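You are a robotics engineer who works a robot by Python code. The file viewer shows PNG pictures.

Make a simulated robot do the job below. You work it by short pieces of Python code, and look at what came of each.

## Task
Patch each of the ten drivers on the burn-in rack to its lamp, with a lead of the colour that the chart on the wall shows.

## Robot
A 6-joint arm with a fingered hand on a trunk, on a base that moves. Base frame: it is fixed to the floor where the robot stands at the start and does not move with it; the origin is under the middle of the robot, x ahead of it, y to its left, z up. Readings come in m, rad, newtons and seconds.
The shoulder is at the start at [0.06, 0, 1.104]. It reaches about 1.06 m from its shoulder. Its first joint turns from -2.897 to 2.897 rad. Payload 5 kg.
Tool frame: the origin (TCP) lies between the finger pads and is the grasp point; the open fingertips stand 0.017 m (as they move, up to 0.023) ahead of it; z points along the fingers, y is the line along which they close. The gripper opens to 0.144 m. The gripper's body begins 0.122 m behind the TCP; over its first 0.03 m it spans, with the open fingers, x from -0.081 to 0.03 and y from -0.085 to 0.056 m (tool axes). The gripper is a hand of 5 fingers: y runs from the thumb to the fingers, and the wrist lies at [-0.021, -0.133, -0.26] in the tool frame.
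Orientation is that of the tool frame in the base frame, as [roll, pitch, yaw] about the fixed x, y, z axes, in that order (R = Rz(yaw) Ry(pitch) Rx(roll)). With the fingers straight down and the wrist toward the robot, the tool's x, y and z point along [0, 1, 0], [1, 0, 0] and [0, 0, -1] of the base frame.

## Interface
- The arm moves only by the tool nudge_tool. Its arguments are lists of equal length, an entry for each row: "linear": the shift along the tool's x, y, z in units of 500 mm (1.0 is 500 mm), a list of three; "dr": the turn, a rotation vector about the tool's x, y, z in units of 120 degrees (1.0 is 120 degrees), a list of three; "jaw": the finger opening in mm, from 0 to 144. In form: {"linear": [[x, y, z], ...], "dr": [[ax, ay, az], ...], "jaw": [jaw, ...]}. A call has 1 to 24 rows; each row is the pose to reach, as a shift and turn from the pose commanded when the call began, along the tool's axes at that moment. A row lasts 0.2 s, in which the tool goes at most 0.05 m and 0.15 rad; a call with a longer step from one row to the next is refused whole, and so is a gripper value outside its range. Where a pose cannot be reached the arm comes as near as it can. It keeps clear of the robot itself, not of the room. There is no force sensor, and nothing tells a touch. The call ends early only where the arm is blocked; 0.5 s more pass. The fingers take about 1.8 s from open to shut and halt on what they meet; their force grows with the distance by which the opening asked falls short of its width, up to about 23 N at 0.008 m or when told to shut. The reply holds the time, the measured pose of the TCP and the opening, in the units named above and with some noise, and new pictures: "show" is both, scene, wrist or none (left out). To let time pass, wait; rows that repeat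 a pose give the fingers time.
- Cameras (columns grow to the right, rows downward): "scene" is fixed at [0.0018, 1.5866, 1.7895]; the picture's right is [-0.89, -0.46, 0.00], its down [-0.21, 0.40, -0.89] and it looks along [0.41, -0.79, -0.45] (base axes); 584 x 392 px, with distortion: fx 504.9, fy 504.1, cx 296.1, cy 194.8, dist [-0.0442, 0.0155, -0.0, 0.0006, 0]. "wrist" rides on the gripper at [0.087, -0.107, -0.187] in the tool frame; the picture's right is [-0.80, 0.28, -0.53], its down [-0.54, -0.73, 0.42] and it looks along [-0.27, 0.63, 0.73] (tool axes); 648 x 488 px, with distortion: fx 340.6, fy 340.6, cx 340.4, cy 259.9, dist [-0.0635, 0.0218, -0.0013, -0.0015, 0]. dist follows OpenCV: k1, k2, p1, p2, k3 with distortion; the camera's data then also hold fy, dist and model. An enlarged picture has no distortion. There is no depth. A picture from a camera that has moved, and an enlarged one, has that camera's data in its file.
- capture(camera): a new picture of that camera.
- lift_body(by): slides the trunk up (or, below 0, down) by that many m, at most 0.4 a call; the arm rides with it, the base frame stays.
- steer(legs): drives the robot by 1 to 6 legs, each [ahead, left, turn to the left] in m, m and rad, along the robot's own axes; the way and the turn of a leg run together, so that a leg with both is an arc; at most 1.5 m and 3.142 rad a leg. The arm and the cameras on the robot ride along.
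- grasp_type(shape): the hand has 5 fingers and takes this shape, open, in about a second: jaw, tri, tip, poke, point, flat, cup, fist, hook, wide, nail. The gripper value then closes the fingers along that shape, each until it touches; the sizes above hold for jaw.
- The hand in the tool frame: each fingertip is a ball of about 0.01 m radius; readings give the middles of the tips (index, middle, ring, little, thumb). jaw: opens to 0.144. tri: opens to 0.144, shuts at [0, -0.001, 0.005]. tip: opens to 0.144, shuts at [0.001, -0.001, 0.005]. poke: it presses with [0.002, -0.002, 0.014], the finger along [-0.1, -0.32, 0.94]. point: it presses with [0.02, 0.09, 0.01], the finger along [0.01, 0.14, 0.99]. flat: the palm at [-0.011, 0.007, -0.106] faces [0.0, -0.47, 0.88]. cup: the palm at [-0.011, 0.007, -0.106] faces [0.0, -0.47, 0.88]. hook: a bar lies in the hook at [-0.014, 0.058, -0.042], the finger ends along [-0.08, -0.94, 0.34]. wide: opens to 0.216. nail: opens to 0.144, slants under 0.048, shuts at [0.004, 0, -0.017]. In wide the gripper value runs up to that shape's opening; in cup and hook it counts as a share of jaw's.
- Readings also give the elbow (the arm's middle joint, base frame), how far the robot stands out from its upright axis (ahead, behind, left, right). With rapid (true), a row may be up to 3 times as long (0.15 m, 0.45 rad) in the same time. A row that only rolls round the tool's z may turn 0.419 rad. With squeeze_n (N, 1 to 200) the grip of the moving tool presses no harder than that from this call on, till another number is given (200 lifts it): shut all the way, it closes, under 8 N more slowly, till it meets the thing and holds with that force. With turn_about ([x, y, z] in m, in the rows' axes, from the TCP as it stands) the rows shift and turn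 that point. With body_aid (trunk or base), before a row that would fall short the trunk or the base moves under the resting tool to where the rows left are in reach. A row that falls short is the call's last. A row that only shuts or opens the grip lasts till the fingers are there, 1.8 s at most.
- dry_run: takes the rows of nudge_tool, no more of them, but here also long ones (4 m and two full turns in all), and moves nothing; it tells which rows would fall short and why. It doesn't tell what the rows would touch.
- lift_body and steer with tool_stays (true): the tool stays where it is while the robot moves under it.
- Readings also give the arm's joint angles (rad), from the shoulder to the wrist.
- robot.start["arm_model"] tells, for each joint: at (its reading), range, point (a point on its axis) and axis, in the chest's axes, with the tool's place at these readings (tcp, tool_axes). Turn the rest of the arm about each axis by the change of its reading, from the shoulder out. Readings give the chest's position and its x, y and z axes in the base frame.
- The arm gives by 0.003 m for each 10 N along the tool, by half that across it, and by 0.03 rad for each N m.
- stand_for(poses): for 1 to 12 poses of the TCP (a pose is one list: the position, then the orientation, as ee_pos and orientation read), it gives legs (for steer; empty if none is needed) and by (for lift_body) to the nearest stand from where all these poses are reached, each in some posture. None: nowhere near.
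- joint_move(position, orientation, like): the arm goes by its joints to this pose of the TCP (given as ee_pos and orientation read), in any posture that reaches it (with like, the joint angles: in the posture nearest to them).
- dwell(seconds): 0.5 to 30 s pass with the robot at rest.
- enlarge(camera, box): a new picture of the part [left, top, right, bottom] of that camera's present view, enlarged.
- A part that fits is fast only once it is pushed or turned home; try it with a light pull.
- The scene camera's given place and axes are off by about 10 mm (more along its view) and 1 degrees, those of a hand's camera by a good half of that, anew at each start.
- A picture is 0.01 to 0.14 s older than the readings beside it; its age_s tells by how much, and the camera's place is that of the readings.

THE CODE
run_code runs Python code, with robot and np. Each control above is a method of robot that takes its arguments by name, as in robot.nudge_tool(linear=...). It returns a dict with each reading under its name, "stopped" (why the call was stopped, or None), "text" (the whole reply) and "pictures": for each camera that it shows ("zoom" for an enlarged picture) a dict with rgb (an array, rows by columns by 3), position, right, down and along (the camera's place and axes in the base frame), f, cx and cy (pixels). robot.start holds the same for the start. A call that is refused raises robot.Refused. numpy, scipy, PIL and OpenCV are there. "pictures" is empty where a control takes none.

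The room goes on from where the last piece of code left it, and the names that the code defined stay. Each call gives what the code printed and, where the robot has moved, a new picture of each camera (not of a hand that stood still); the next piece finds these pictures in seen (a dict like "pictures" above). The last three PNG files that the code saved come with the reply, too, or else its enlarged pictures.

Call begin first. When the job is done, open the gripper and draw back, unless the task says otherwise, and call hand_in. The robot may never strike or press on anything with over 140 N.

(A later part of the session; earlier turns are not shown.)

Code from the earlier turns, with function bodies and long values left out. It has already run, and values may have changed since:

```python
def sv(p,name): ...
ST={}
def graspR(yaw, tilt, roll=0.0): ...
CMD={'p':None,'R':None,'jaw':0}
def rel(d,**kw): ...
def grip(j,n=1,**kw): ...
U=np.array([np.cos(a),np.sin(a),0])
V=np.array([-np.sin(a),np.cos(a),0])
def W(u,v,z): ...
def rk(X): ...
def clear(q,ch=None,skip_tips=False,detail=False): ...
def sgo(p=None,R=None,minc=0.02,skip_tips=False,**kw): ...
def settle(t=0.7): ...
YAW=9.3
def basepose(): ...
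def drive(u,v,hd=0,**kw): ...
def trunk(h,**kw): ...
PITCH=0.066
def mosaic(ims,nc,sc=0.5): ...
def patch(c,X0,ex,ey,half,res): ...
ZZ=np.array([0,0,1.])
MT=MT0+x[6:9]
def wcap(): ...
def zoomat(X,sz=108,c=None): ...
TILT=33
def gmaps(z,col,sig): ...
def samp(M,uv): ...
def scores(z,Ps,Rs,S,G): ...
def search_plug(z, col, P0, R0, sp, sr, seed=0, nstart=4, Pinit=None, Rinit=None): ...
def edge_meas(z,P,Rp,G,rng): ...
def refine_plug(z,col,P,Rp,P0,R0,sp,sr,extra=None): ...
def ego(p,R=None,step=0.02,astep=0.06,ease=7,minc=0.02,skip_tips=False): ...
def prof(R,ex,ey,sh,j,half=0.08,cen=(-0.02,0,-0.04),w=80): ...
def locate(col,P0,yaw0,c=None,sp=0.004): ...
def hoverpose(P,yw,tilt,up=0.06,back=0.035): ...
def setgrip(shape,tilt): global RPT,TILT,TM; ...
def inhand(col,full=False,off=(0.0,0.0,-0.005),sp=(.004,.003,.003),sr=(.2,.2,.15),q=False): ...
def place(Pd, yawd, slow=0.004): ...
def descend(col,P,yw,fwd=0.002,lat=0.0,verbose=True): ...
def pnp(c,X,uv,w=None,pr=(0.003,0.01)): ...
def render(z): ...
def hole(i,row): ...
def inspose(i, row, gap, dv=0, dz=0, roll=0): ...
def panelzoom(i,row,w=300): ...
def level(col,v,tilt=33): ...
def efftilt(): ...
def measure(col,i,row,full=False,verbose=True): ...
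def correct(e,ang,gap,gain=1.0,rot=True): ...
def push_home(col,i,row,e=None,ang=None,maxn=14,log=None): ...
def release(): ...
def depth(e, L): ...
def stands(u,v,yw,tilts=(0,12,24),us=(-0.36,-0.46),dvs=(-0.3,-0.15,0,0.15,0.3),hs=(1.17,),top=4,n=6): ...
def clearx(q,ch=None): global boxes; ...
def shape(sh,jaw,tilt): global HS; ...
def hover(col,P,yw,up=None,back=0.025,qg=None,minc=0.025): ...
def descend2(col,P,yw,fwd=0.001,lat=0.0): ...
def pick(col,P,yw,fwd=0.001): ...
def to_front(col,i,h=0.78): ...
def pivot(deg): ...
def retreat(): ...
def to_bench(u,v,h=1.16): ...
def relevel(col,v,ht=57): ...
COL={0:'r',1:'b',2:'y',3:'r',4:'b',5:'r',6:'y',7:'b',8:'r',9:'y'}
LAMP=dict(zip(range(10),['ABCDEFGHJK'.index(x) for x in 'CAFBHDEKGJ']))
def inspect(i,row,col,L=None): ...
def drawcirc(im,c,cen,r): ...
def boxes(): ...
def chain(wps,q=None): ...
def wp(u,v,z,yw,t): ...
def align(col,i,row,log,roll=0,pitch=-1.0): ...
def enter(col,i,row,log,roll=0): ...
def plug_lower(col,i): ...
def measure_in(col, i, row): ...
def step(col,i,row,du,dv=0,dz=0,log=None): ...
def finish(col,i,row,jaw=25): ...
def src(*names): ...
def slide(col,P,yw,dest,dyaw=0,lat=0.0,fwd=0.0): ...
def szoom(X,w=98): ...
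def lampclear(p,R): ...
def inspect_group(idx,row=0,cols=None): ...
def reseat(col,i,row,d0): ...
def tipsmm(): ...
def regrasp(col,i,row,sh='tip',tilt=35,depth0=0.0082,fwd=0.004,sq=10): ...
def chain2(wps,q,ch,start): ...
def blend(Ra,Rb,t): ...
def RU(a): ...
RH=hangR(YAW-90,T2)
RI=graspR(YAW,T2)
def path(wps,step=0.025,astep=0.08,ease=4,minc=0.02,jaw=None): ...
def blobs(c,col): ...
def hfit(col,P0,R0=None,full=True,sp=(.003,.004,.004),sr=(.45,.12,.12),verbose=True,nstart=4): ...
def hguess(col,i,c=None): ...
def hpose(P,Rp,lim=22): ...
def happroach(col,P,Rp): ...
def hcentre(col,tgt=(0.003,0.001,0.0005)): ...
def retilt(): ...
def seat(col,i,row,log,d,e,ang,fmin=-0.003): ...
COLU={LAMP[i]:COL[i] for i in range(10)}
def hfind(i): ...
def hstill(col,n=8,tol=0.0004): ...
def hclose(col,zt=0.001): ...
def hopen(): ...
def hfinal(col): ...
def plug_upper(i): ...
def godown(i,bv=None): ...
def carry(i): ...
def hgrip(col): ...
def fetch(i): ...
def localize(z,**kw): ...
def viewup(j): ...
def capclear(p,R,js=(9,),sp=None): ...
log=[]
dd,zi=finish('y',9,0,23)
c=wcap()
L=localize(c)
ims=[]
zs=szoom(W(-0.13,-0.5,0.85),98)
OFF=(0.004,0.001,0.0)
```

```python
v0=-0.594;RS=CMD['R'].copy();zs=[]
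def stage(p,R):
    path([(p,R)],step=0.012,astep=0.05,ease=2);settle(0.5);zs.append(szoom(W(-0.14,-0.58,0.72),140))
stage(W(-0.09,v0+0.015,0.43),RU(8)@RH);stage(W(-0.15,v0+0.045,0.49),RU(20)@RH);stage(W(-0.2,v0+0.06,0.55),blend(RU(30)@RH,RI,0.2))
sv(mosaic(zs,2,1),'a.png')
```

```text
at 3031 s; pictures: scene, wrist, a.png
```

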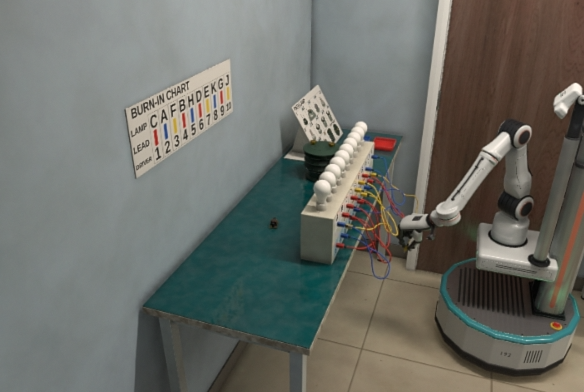

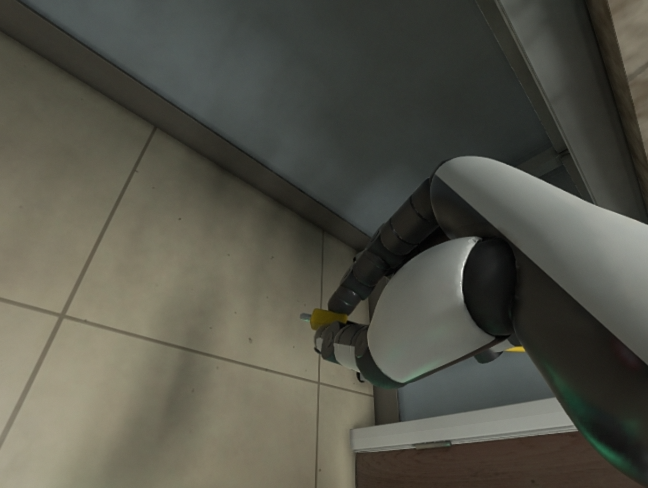

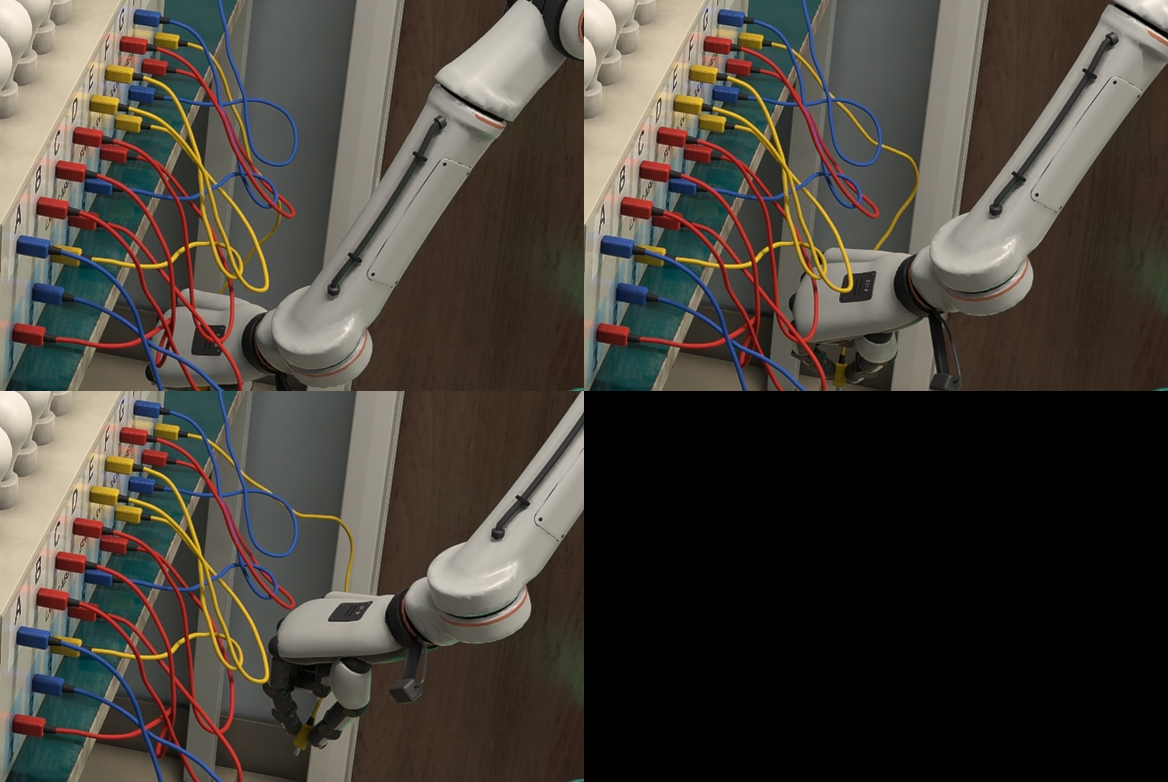

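```python
zs=[]
def stage(p,R):
    path([(p,R)],step=0.012,astep=0.05,ease=2);settle(0.5);zs.append(szoom(W(-0.18,-0.58,0.78),130))
stage(W(-0.23,v0+0.065,0.63),blend(RU(30)@RH,RI,0.35));stage(W(-0.235,v0+0.06,0.71),blend(RU(30)@RH,RI,0.5))
sv(mosaic(zs,2,1),'a.png')
```

```text
at 3037 s; pictures: scene, wrist, a.png
```

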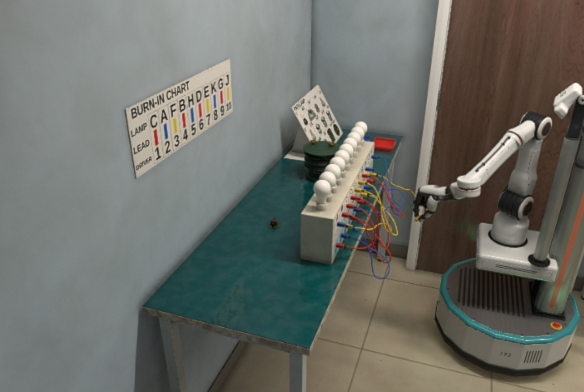

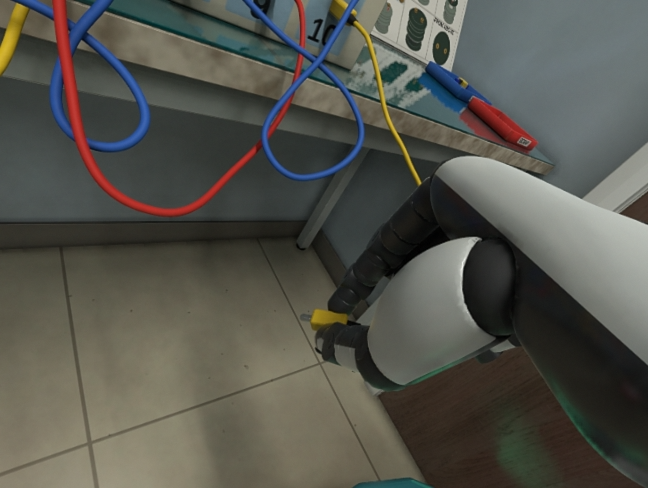

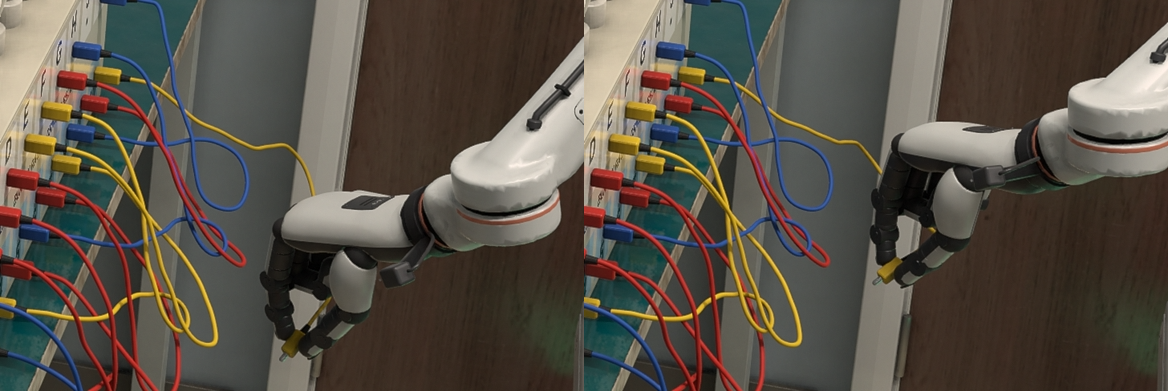

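```python
zs=[]
stage(W(-0.235,v0+0.055,0.79),blend(RU(30)@RH,RI,0.65));stage(W(-0.225,v0+0.05,0.87),blend(RU(30)@RH,RI,0.85));stage(W(-0.19,v0+0.055,0.95),RI);stage(W(-0.12,-0.528,0.97),RI)
b=inhand('y',off=OFF);retilt();print(TILT);sv(mosaic(zs,2,1),'a.png')
```

```text
inhand 113 [ 4.   0.9 -0.8] [-1.1 -2.1  2.1] tip [25.9  1.7 -0. ] 166 182 0.22 gap 0.012 [  0.1 -13.8   1.2] [-0.7 14.5  1.4]
35.891515717341974
at 3049 s; pictures: scene, wrist, a.png
```

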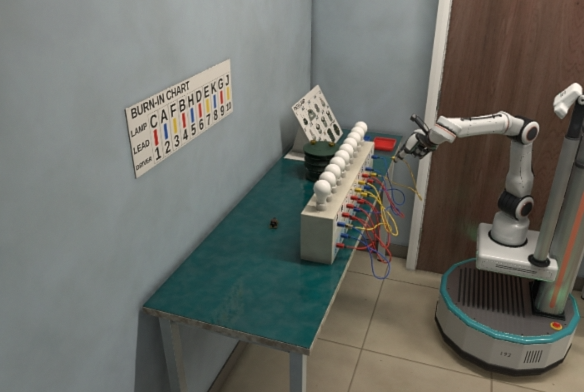

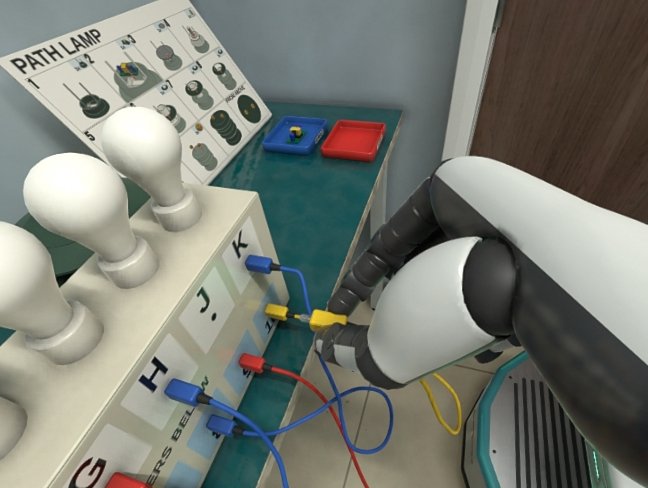

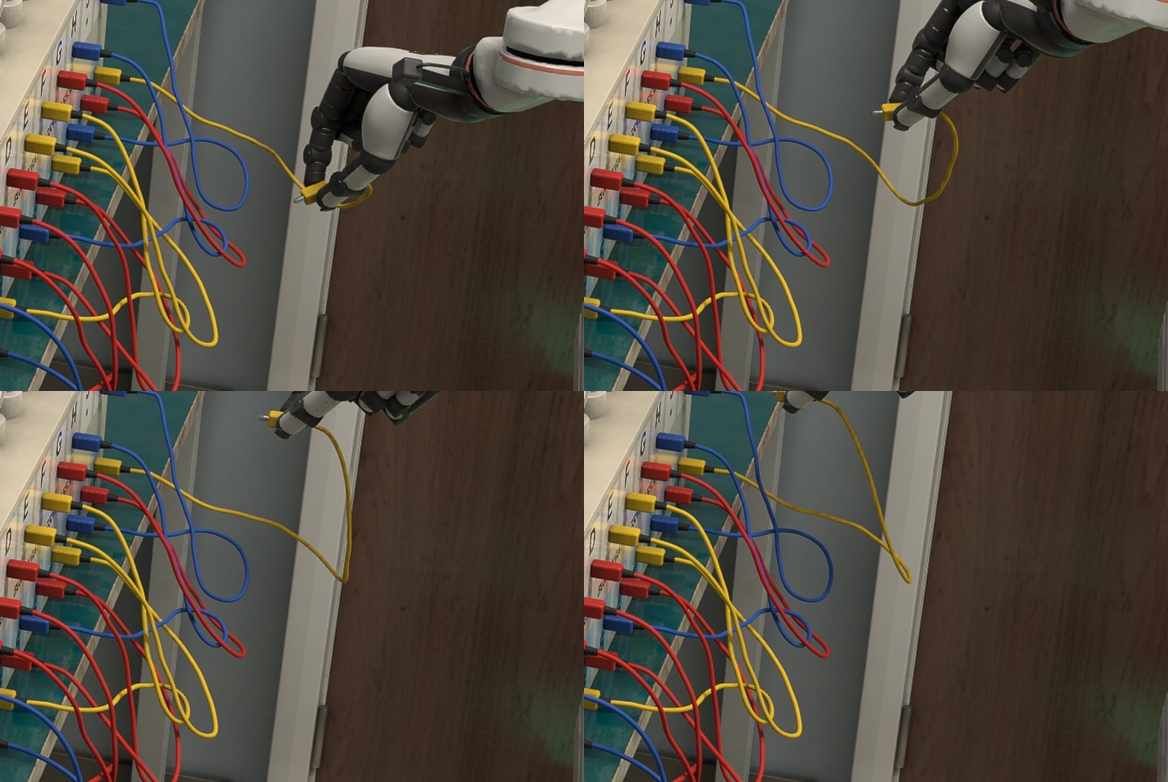

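```python
print(LAMP[9],plug_upper(9))
```

```text
tip-hole (u,v,z) mm [-12.85  -2.03   1.23] yaw,pitch [ 0.1 -0.9] eff tilt 35.9 inl 126 loc 13
tip-hole (u,v,z) mm [-4.61 -0.62 -1.96] yaw,pitch [-1.3 -1.5] eff tilt 36.3 inl 129 loc 11
tip-hole (u,v,z) mm [-2.35  0.14  0.11] yaw,pitch [-0.5 -0.4] eff tilt 35.2 inl 132 loc 9
  depth 1.27 raw [ 1.3  0.3 -0.5] yaw,pitch [-2.1 -3.5] in hand [ 3.4 -0.1 -1.8] cmd-true [ 0.4  1.2 -0.2] 116 10
  depth 2.55 raw [ 2.5  0.2 -0.8] yaw,pitch [-1.  -1.1] in hand [ 3.2 -0.1 -1.9] cmd-true [ 0.9  0.9 -0.2] 117 8
  depth 2.74 raw [2.7 0.3 0.2] yaw,pitch [ 0.2 -1.1] in hand [ 3.1 -0.4 -2.6] cmd-true [ 2.6  1.  -1.2] 115 7
  depth 3.53 raw [ 3.5  0.2 -0.1] yaw,pitch [-0.2 -1.1] in hand [ 3.1 -0.2 -2.2] cmd-true [ 3.1  1.  -0.9] 120 5
  depth 4.01 raw [3.8 0.5 0.7] yaw,pitch [-1.1 -2.4] in hand [ 2.9 -0.6 -2.6] cmd-true [ 3.7  0.4 -2. ] 112 6
  depth 4.45 raw [4.4 0.2 0.2] yaw,pitch [-1.5 -0.9] in hand [ 2.7 -0.9 -2.6] cmd-true [ 4.3 -0.2 -2. ] 122 6
  depth 7.67 raw [7.6 0.1 0.1] yaw,pitch [0.2 1.1] in hand [ 3.  -0.7 -2.6] cmd-true [ 2.8  0.1 -1.5] 109 5
  depth 8.45 raw [8.4 0.3 0.2] yaw,pitch [1.  0.8] in hand [ 2.6 -0.8 -2.9] cmd-true [ 2.6  0.2 -1.7] 97 4
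  depth 8.48 raw [8.4 0.3 0.2] yaw,pitch [1.  0.8] in hand [ 2.6 -0.8 -2.9] cmd-true [ 3.6  0.4 -1.6] 99 5
   (loc fallback: too few features 3 )
  depth 8.88 raw [ 9.  -0.6 -0. ] yaw,pitch [3.8 1.4] in hand [ 0.9 -0.3 -2. ] cmd-true [-1.7  1.9 -0.6] 67 0
released depth 8.88
socket 8 1 y tip [ 8.61  0.15 -0.6 ] [ 0.2  1.3 -0.2] 189 loc 11
8 True
at 3075 s; pictures: scene, wrist, a.png
```

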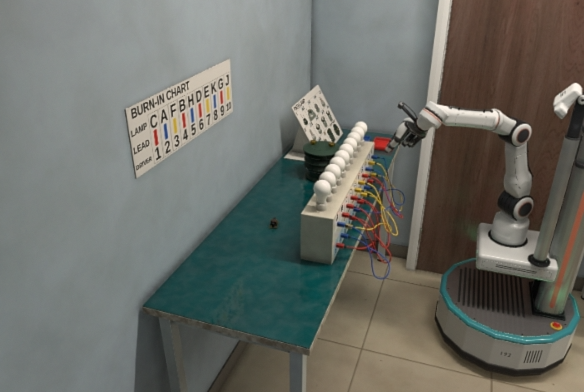

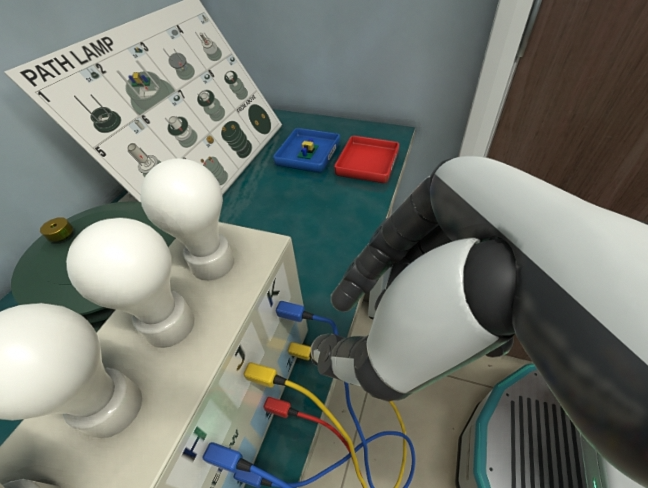

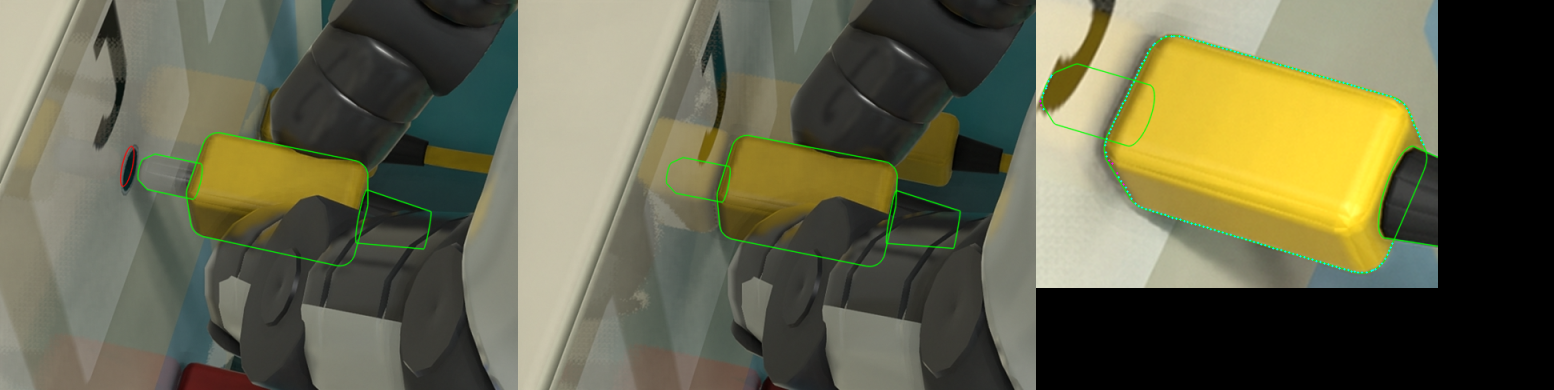

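```python
RES={};IM={}
def survey(js,dv=-0.02):
    for j in js:
        v=-PITCH*j
        if abs(basepose()[0][1]-(v-0.15))>0.12: drive(-0.685,max(v-0.08,-0.73))
        sgo(W(-0.085,v+dv,1.01),graspR(YAW,35));settle();L=localize(wcap(),verbose=False)
        for row,col in((0,COL[j]),(1,COLU[j])):
            try: d,im=inspect(j,row,col,L);RES.setdefault((j,row),[]).append(round(d*1e3,2));IM[(j,row)]=im
            except Exception as e: print(j,row,'failed',e)
survey(range(9,-1,-1))
sv(mosaic([IM[(j,1)] for j in range(10)],5,0.6),'a.png');sv(mosaic([IM[(j,0)] for j in range(10)],5,0.6),'b.png')
for row in(1,0): print(row,[RES[(j,row)] for j in range(10)])
```

```text
socket 9 0 y tip [ 8.44  0.37 -0.05] [-4.1 -0.2 -0. ] 138 loc 6
socket 9 1 b tip [ 8.31  0.11 -0.29] [-2.5  0.4  0. ] 166 loc 6
socket 8 0 r tip [ 8.24  0.64 -0.2 ] [ 3.  -0.1 -0. ] 143 loc 12
socket 8 1 y tip [8.55 0.4  0.02] [ 0.5 -0.2  0.3] 175 loc 12
socket 7 0 b tip [ 8.12  0.49 -0.09] [0.3 0.1 1. ] 144 loc 12
socket 7 1 b tip [ 8.48  0.12 -0.22] [ 0.8  0.1 -0.4] 176 loc 12
socket 6 0 y tip [ 8.18  0.25 -0.24] [ 2.7  0.2 -0.4] 146 loc 17
socket 6 1 r tip [ 8.45  0.1  -0.21] [ 1.1  0.3 -0.2] 181 loc 17
socket 5 0 r tip [ 8.28  0.08 -0.22] [ 2.3  0.1 -0.5] 140 loc 19
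socket 5 1 y tip [ 8.33 -0.2  -0.58] [ 4.1  1.2 -1. ] 175 loc 19
socket 4 0 b tip [ 7.94  0.48 -0.1 ] [-0.9  0.2  1.3] 144 loc 18
socket 4 1 y tip [ 8.28  0.2  -0.08] [-0.  -0.2 -0.1] 168 loc 18
socket 3 0 r tip [ 8.18  0.26 -0.23] [ 2.3  0.1 -0.8] 140 loc 22
socket 3 1 r tip [8.31 0.23 0.07] [ 3.4 -0.5 -0.1] 174 loc 22
socket 2 0 y tip [ 8.44  0.44 -0.14] [0.5 0.3 1.2] 145 loc 21
socket 2 1 r tip [8.34 0.19 0.1 ] [-0.5 -0.5 -0.1] 174 loc 21
socket 1 0 b tip [ 8.2   0.35 -0.12] [ 1.   0.  -0.2] 140 loc 20
socket 1 1 r tip [8.23 0.16 0.03] [ 0.9 -0.4 -0.2] 176 loc 20
socket 0 0 r tip [ 8.4   0.44 -0.19] [1.2 0.2 0.7] 140 loc 13
socket 0 1 b tip [8.32 0.11 0.02] [ 4.5 -0.3 -0.3] 173 loc 13
1 [[np.float64(8.32)], [np.float64(8.23)], [np.float64(8.34)], [np.float64(8.31)], [np.float64(8.28)], [np.float64(8.33)], [np.float64(8.45)], [np.float64(8.48)], [np.float64(8.55)], [np.float64(8.31)]]
0 [[np.float64(8.4)], [np.float64(8.2)], [np.float64(8.44)], [np.float64(8.18)], [np.float64(7.94)], [np.float64(8.28)], [np.float64(8.18)], [np.float64(8.12)], [np.float64(8.24)], [np.float64(8.44)]]
at 3100 s; pictures: scene, wrist, a.png, b.png
```

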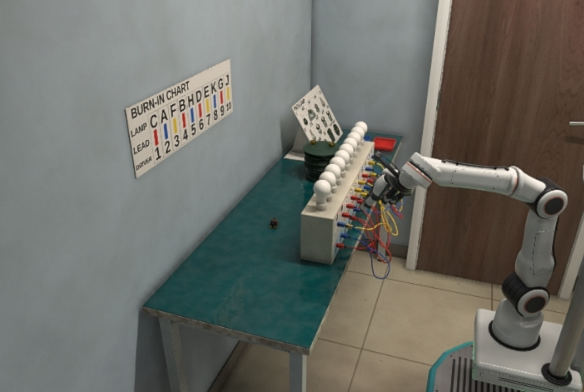

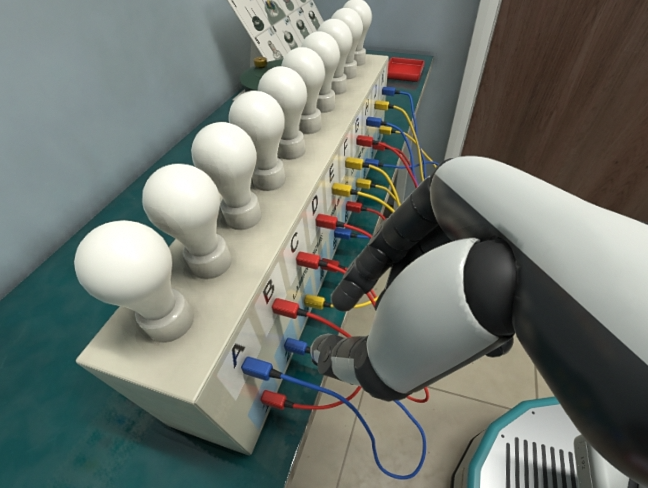

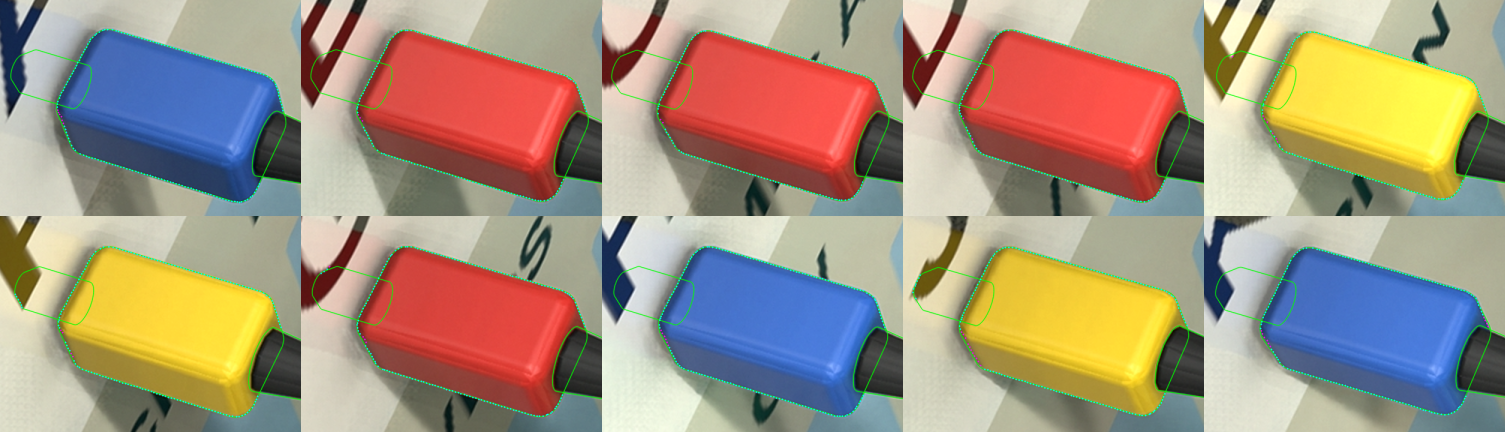

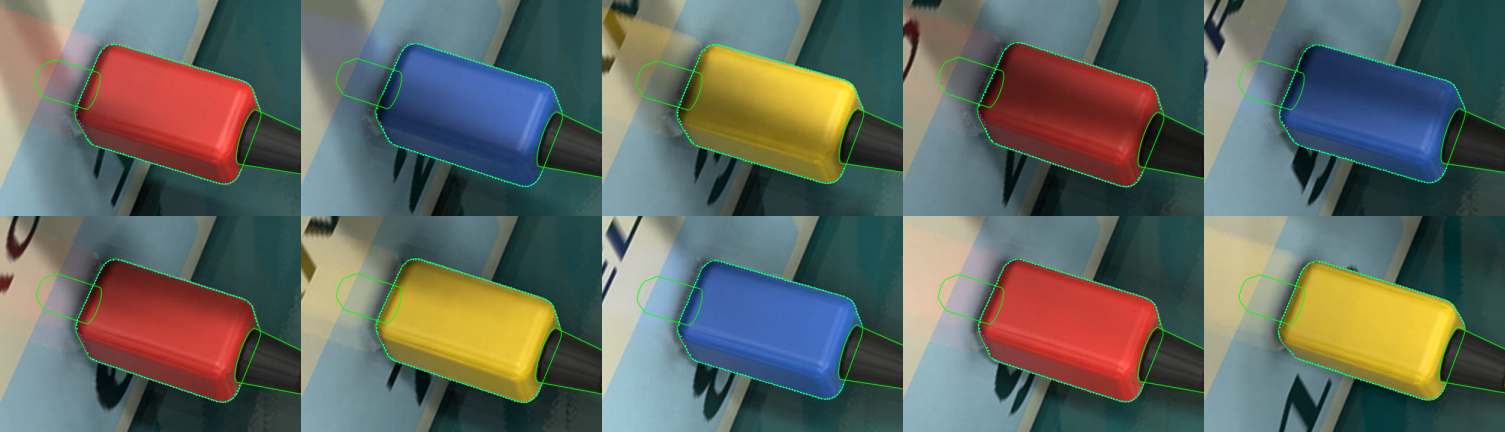

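```python
drive(-0.685,-0.33)
def gapview(j,row,cu=-0.012):
    v=-PITCH*j;R=graspR(YAW,14);cam=W(cu,v+0.065,1.2);p=cam-R@MT
    sgo(p,R,minc=0.015);settle();c=wcap();z=zoomat(hole(j,row)-U*0.005,72,c);L=z
    # rectify onto the plug's top plane, 0.04 mm per px
    im,g=patch(z,hole(j,row)+ZZ*0.0065-U*0.003,-U,V,0.009,0.00005);return im,rk(p)
ims=[]
for j in (2,3,4,5):
    im,p=gapview(j,0);ims.append(im)
    im2,g=patch(zoomat(hole(j,1)-U*0.005,72),hole(j,1)+ZZ*0.0065-U*0.003,-U,V,0.009,0.00005);ims.append(im2)
print(p);sv(mosaic(ims[0::2]+ims[1::2],4,1),'a.png')
```

```text
[-0.0502 -0.3826  0.9901]
at 3110 s; pictures: scene, wrist, a.png
```

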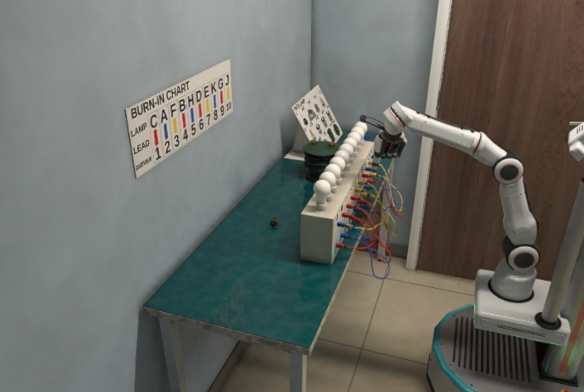

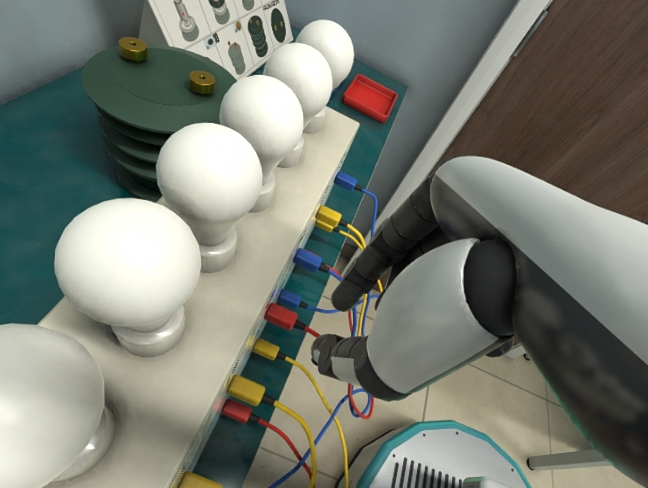

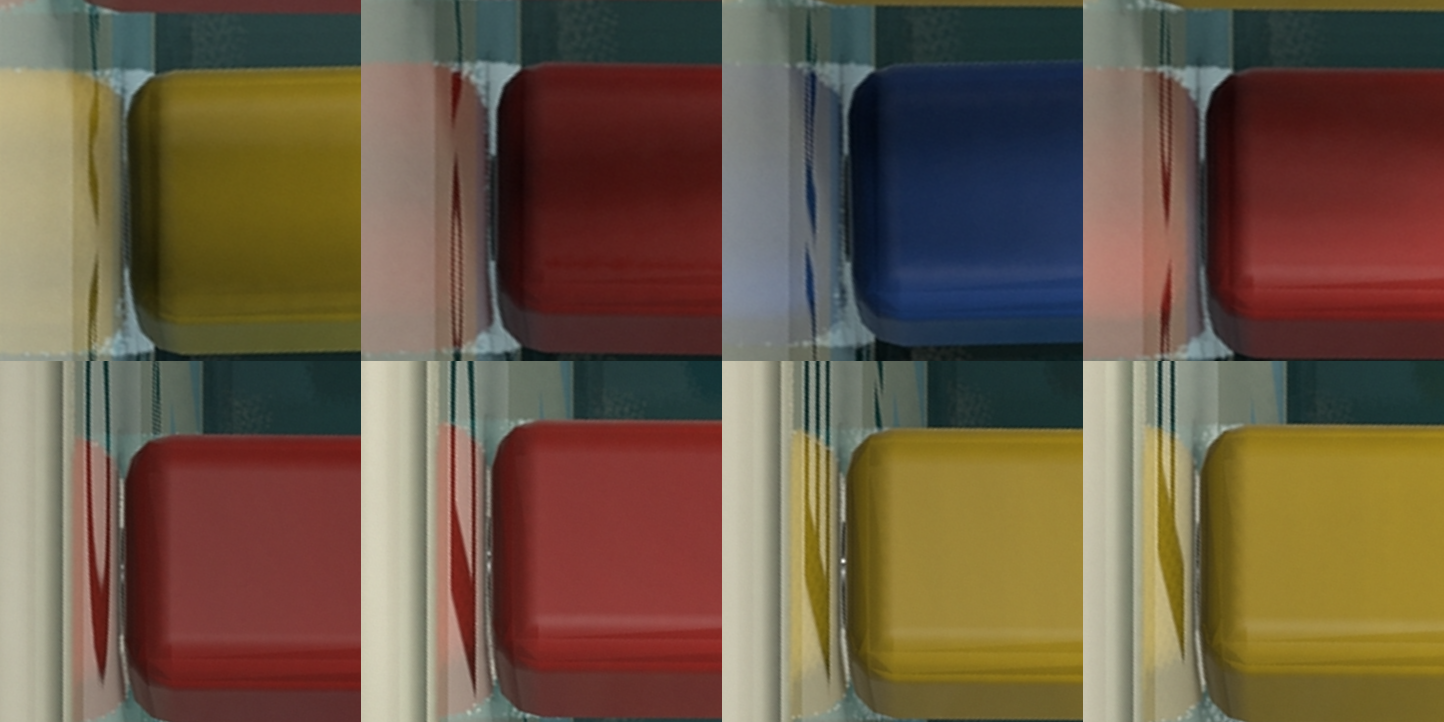

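```python
sgo(W(-0.12,-0.36,1.06),graspR(YAW,30));trunk(0.9);print(drive(-0.685,-0.25))
sgo(W(-0.22,-0.12,1.17),graspR(YAW+10,35));grip(100,2,squeeze_n=200);settle(15)
c=wcap();sv(c,'a.png');sv(szoom(W(-0.05,-0.28,0.87),170),'b.png');sv(szoom(W(0.25,-0.35,0.85),260),'c.png');print(ST['finger_gap'],ST['stopped'],clear(ST['q']))
```

```text
(array([-0.6847, -0.2535]), np.float64(-0.29112754865455237))
0.0949 None (0.2416, 'bulbs', 0)
at 3139 s; pictures: scene, wrist, a.png, b.png, c.png
```

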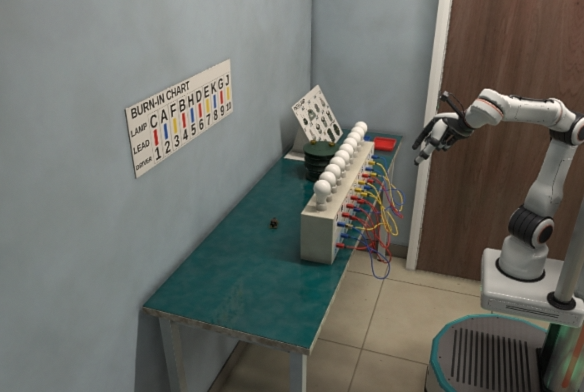

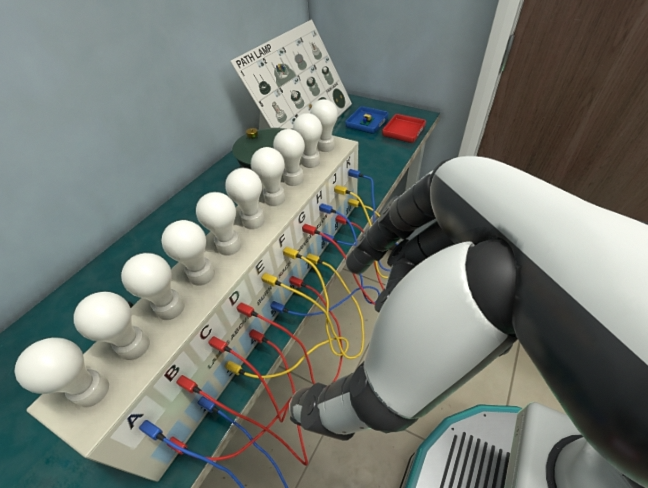

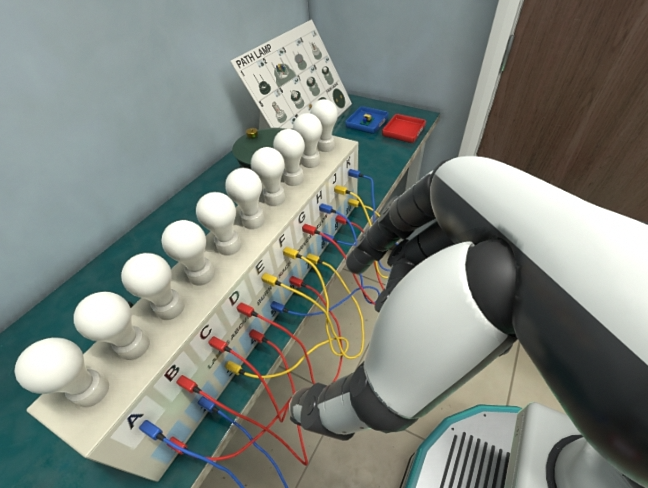

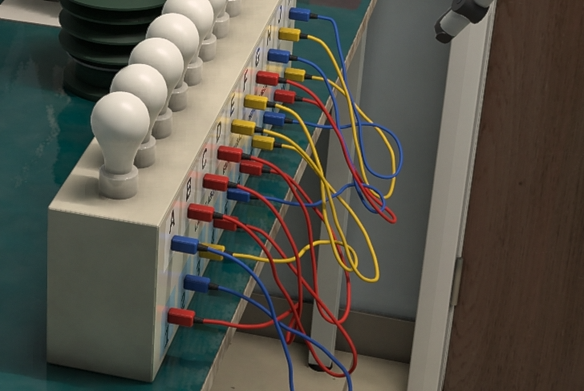

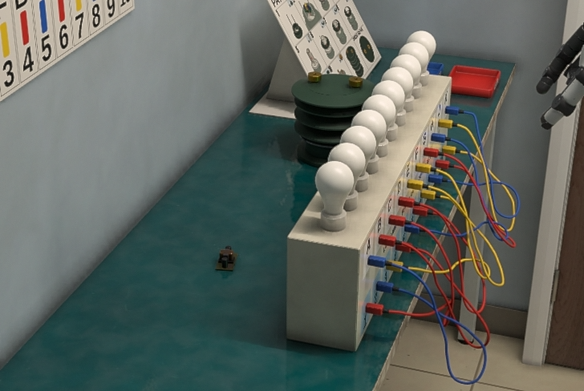

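Request:
hand_in()

```text
Handed in.
```

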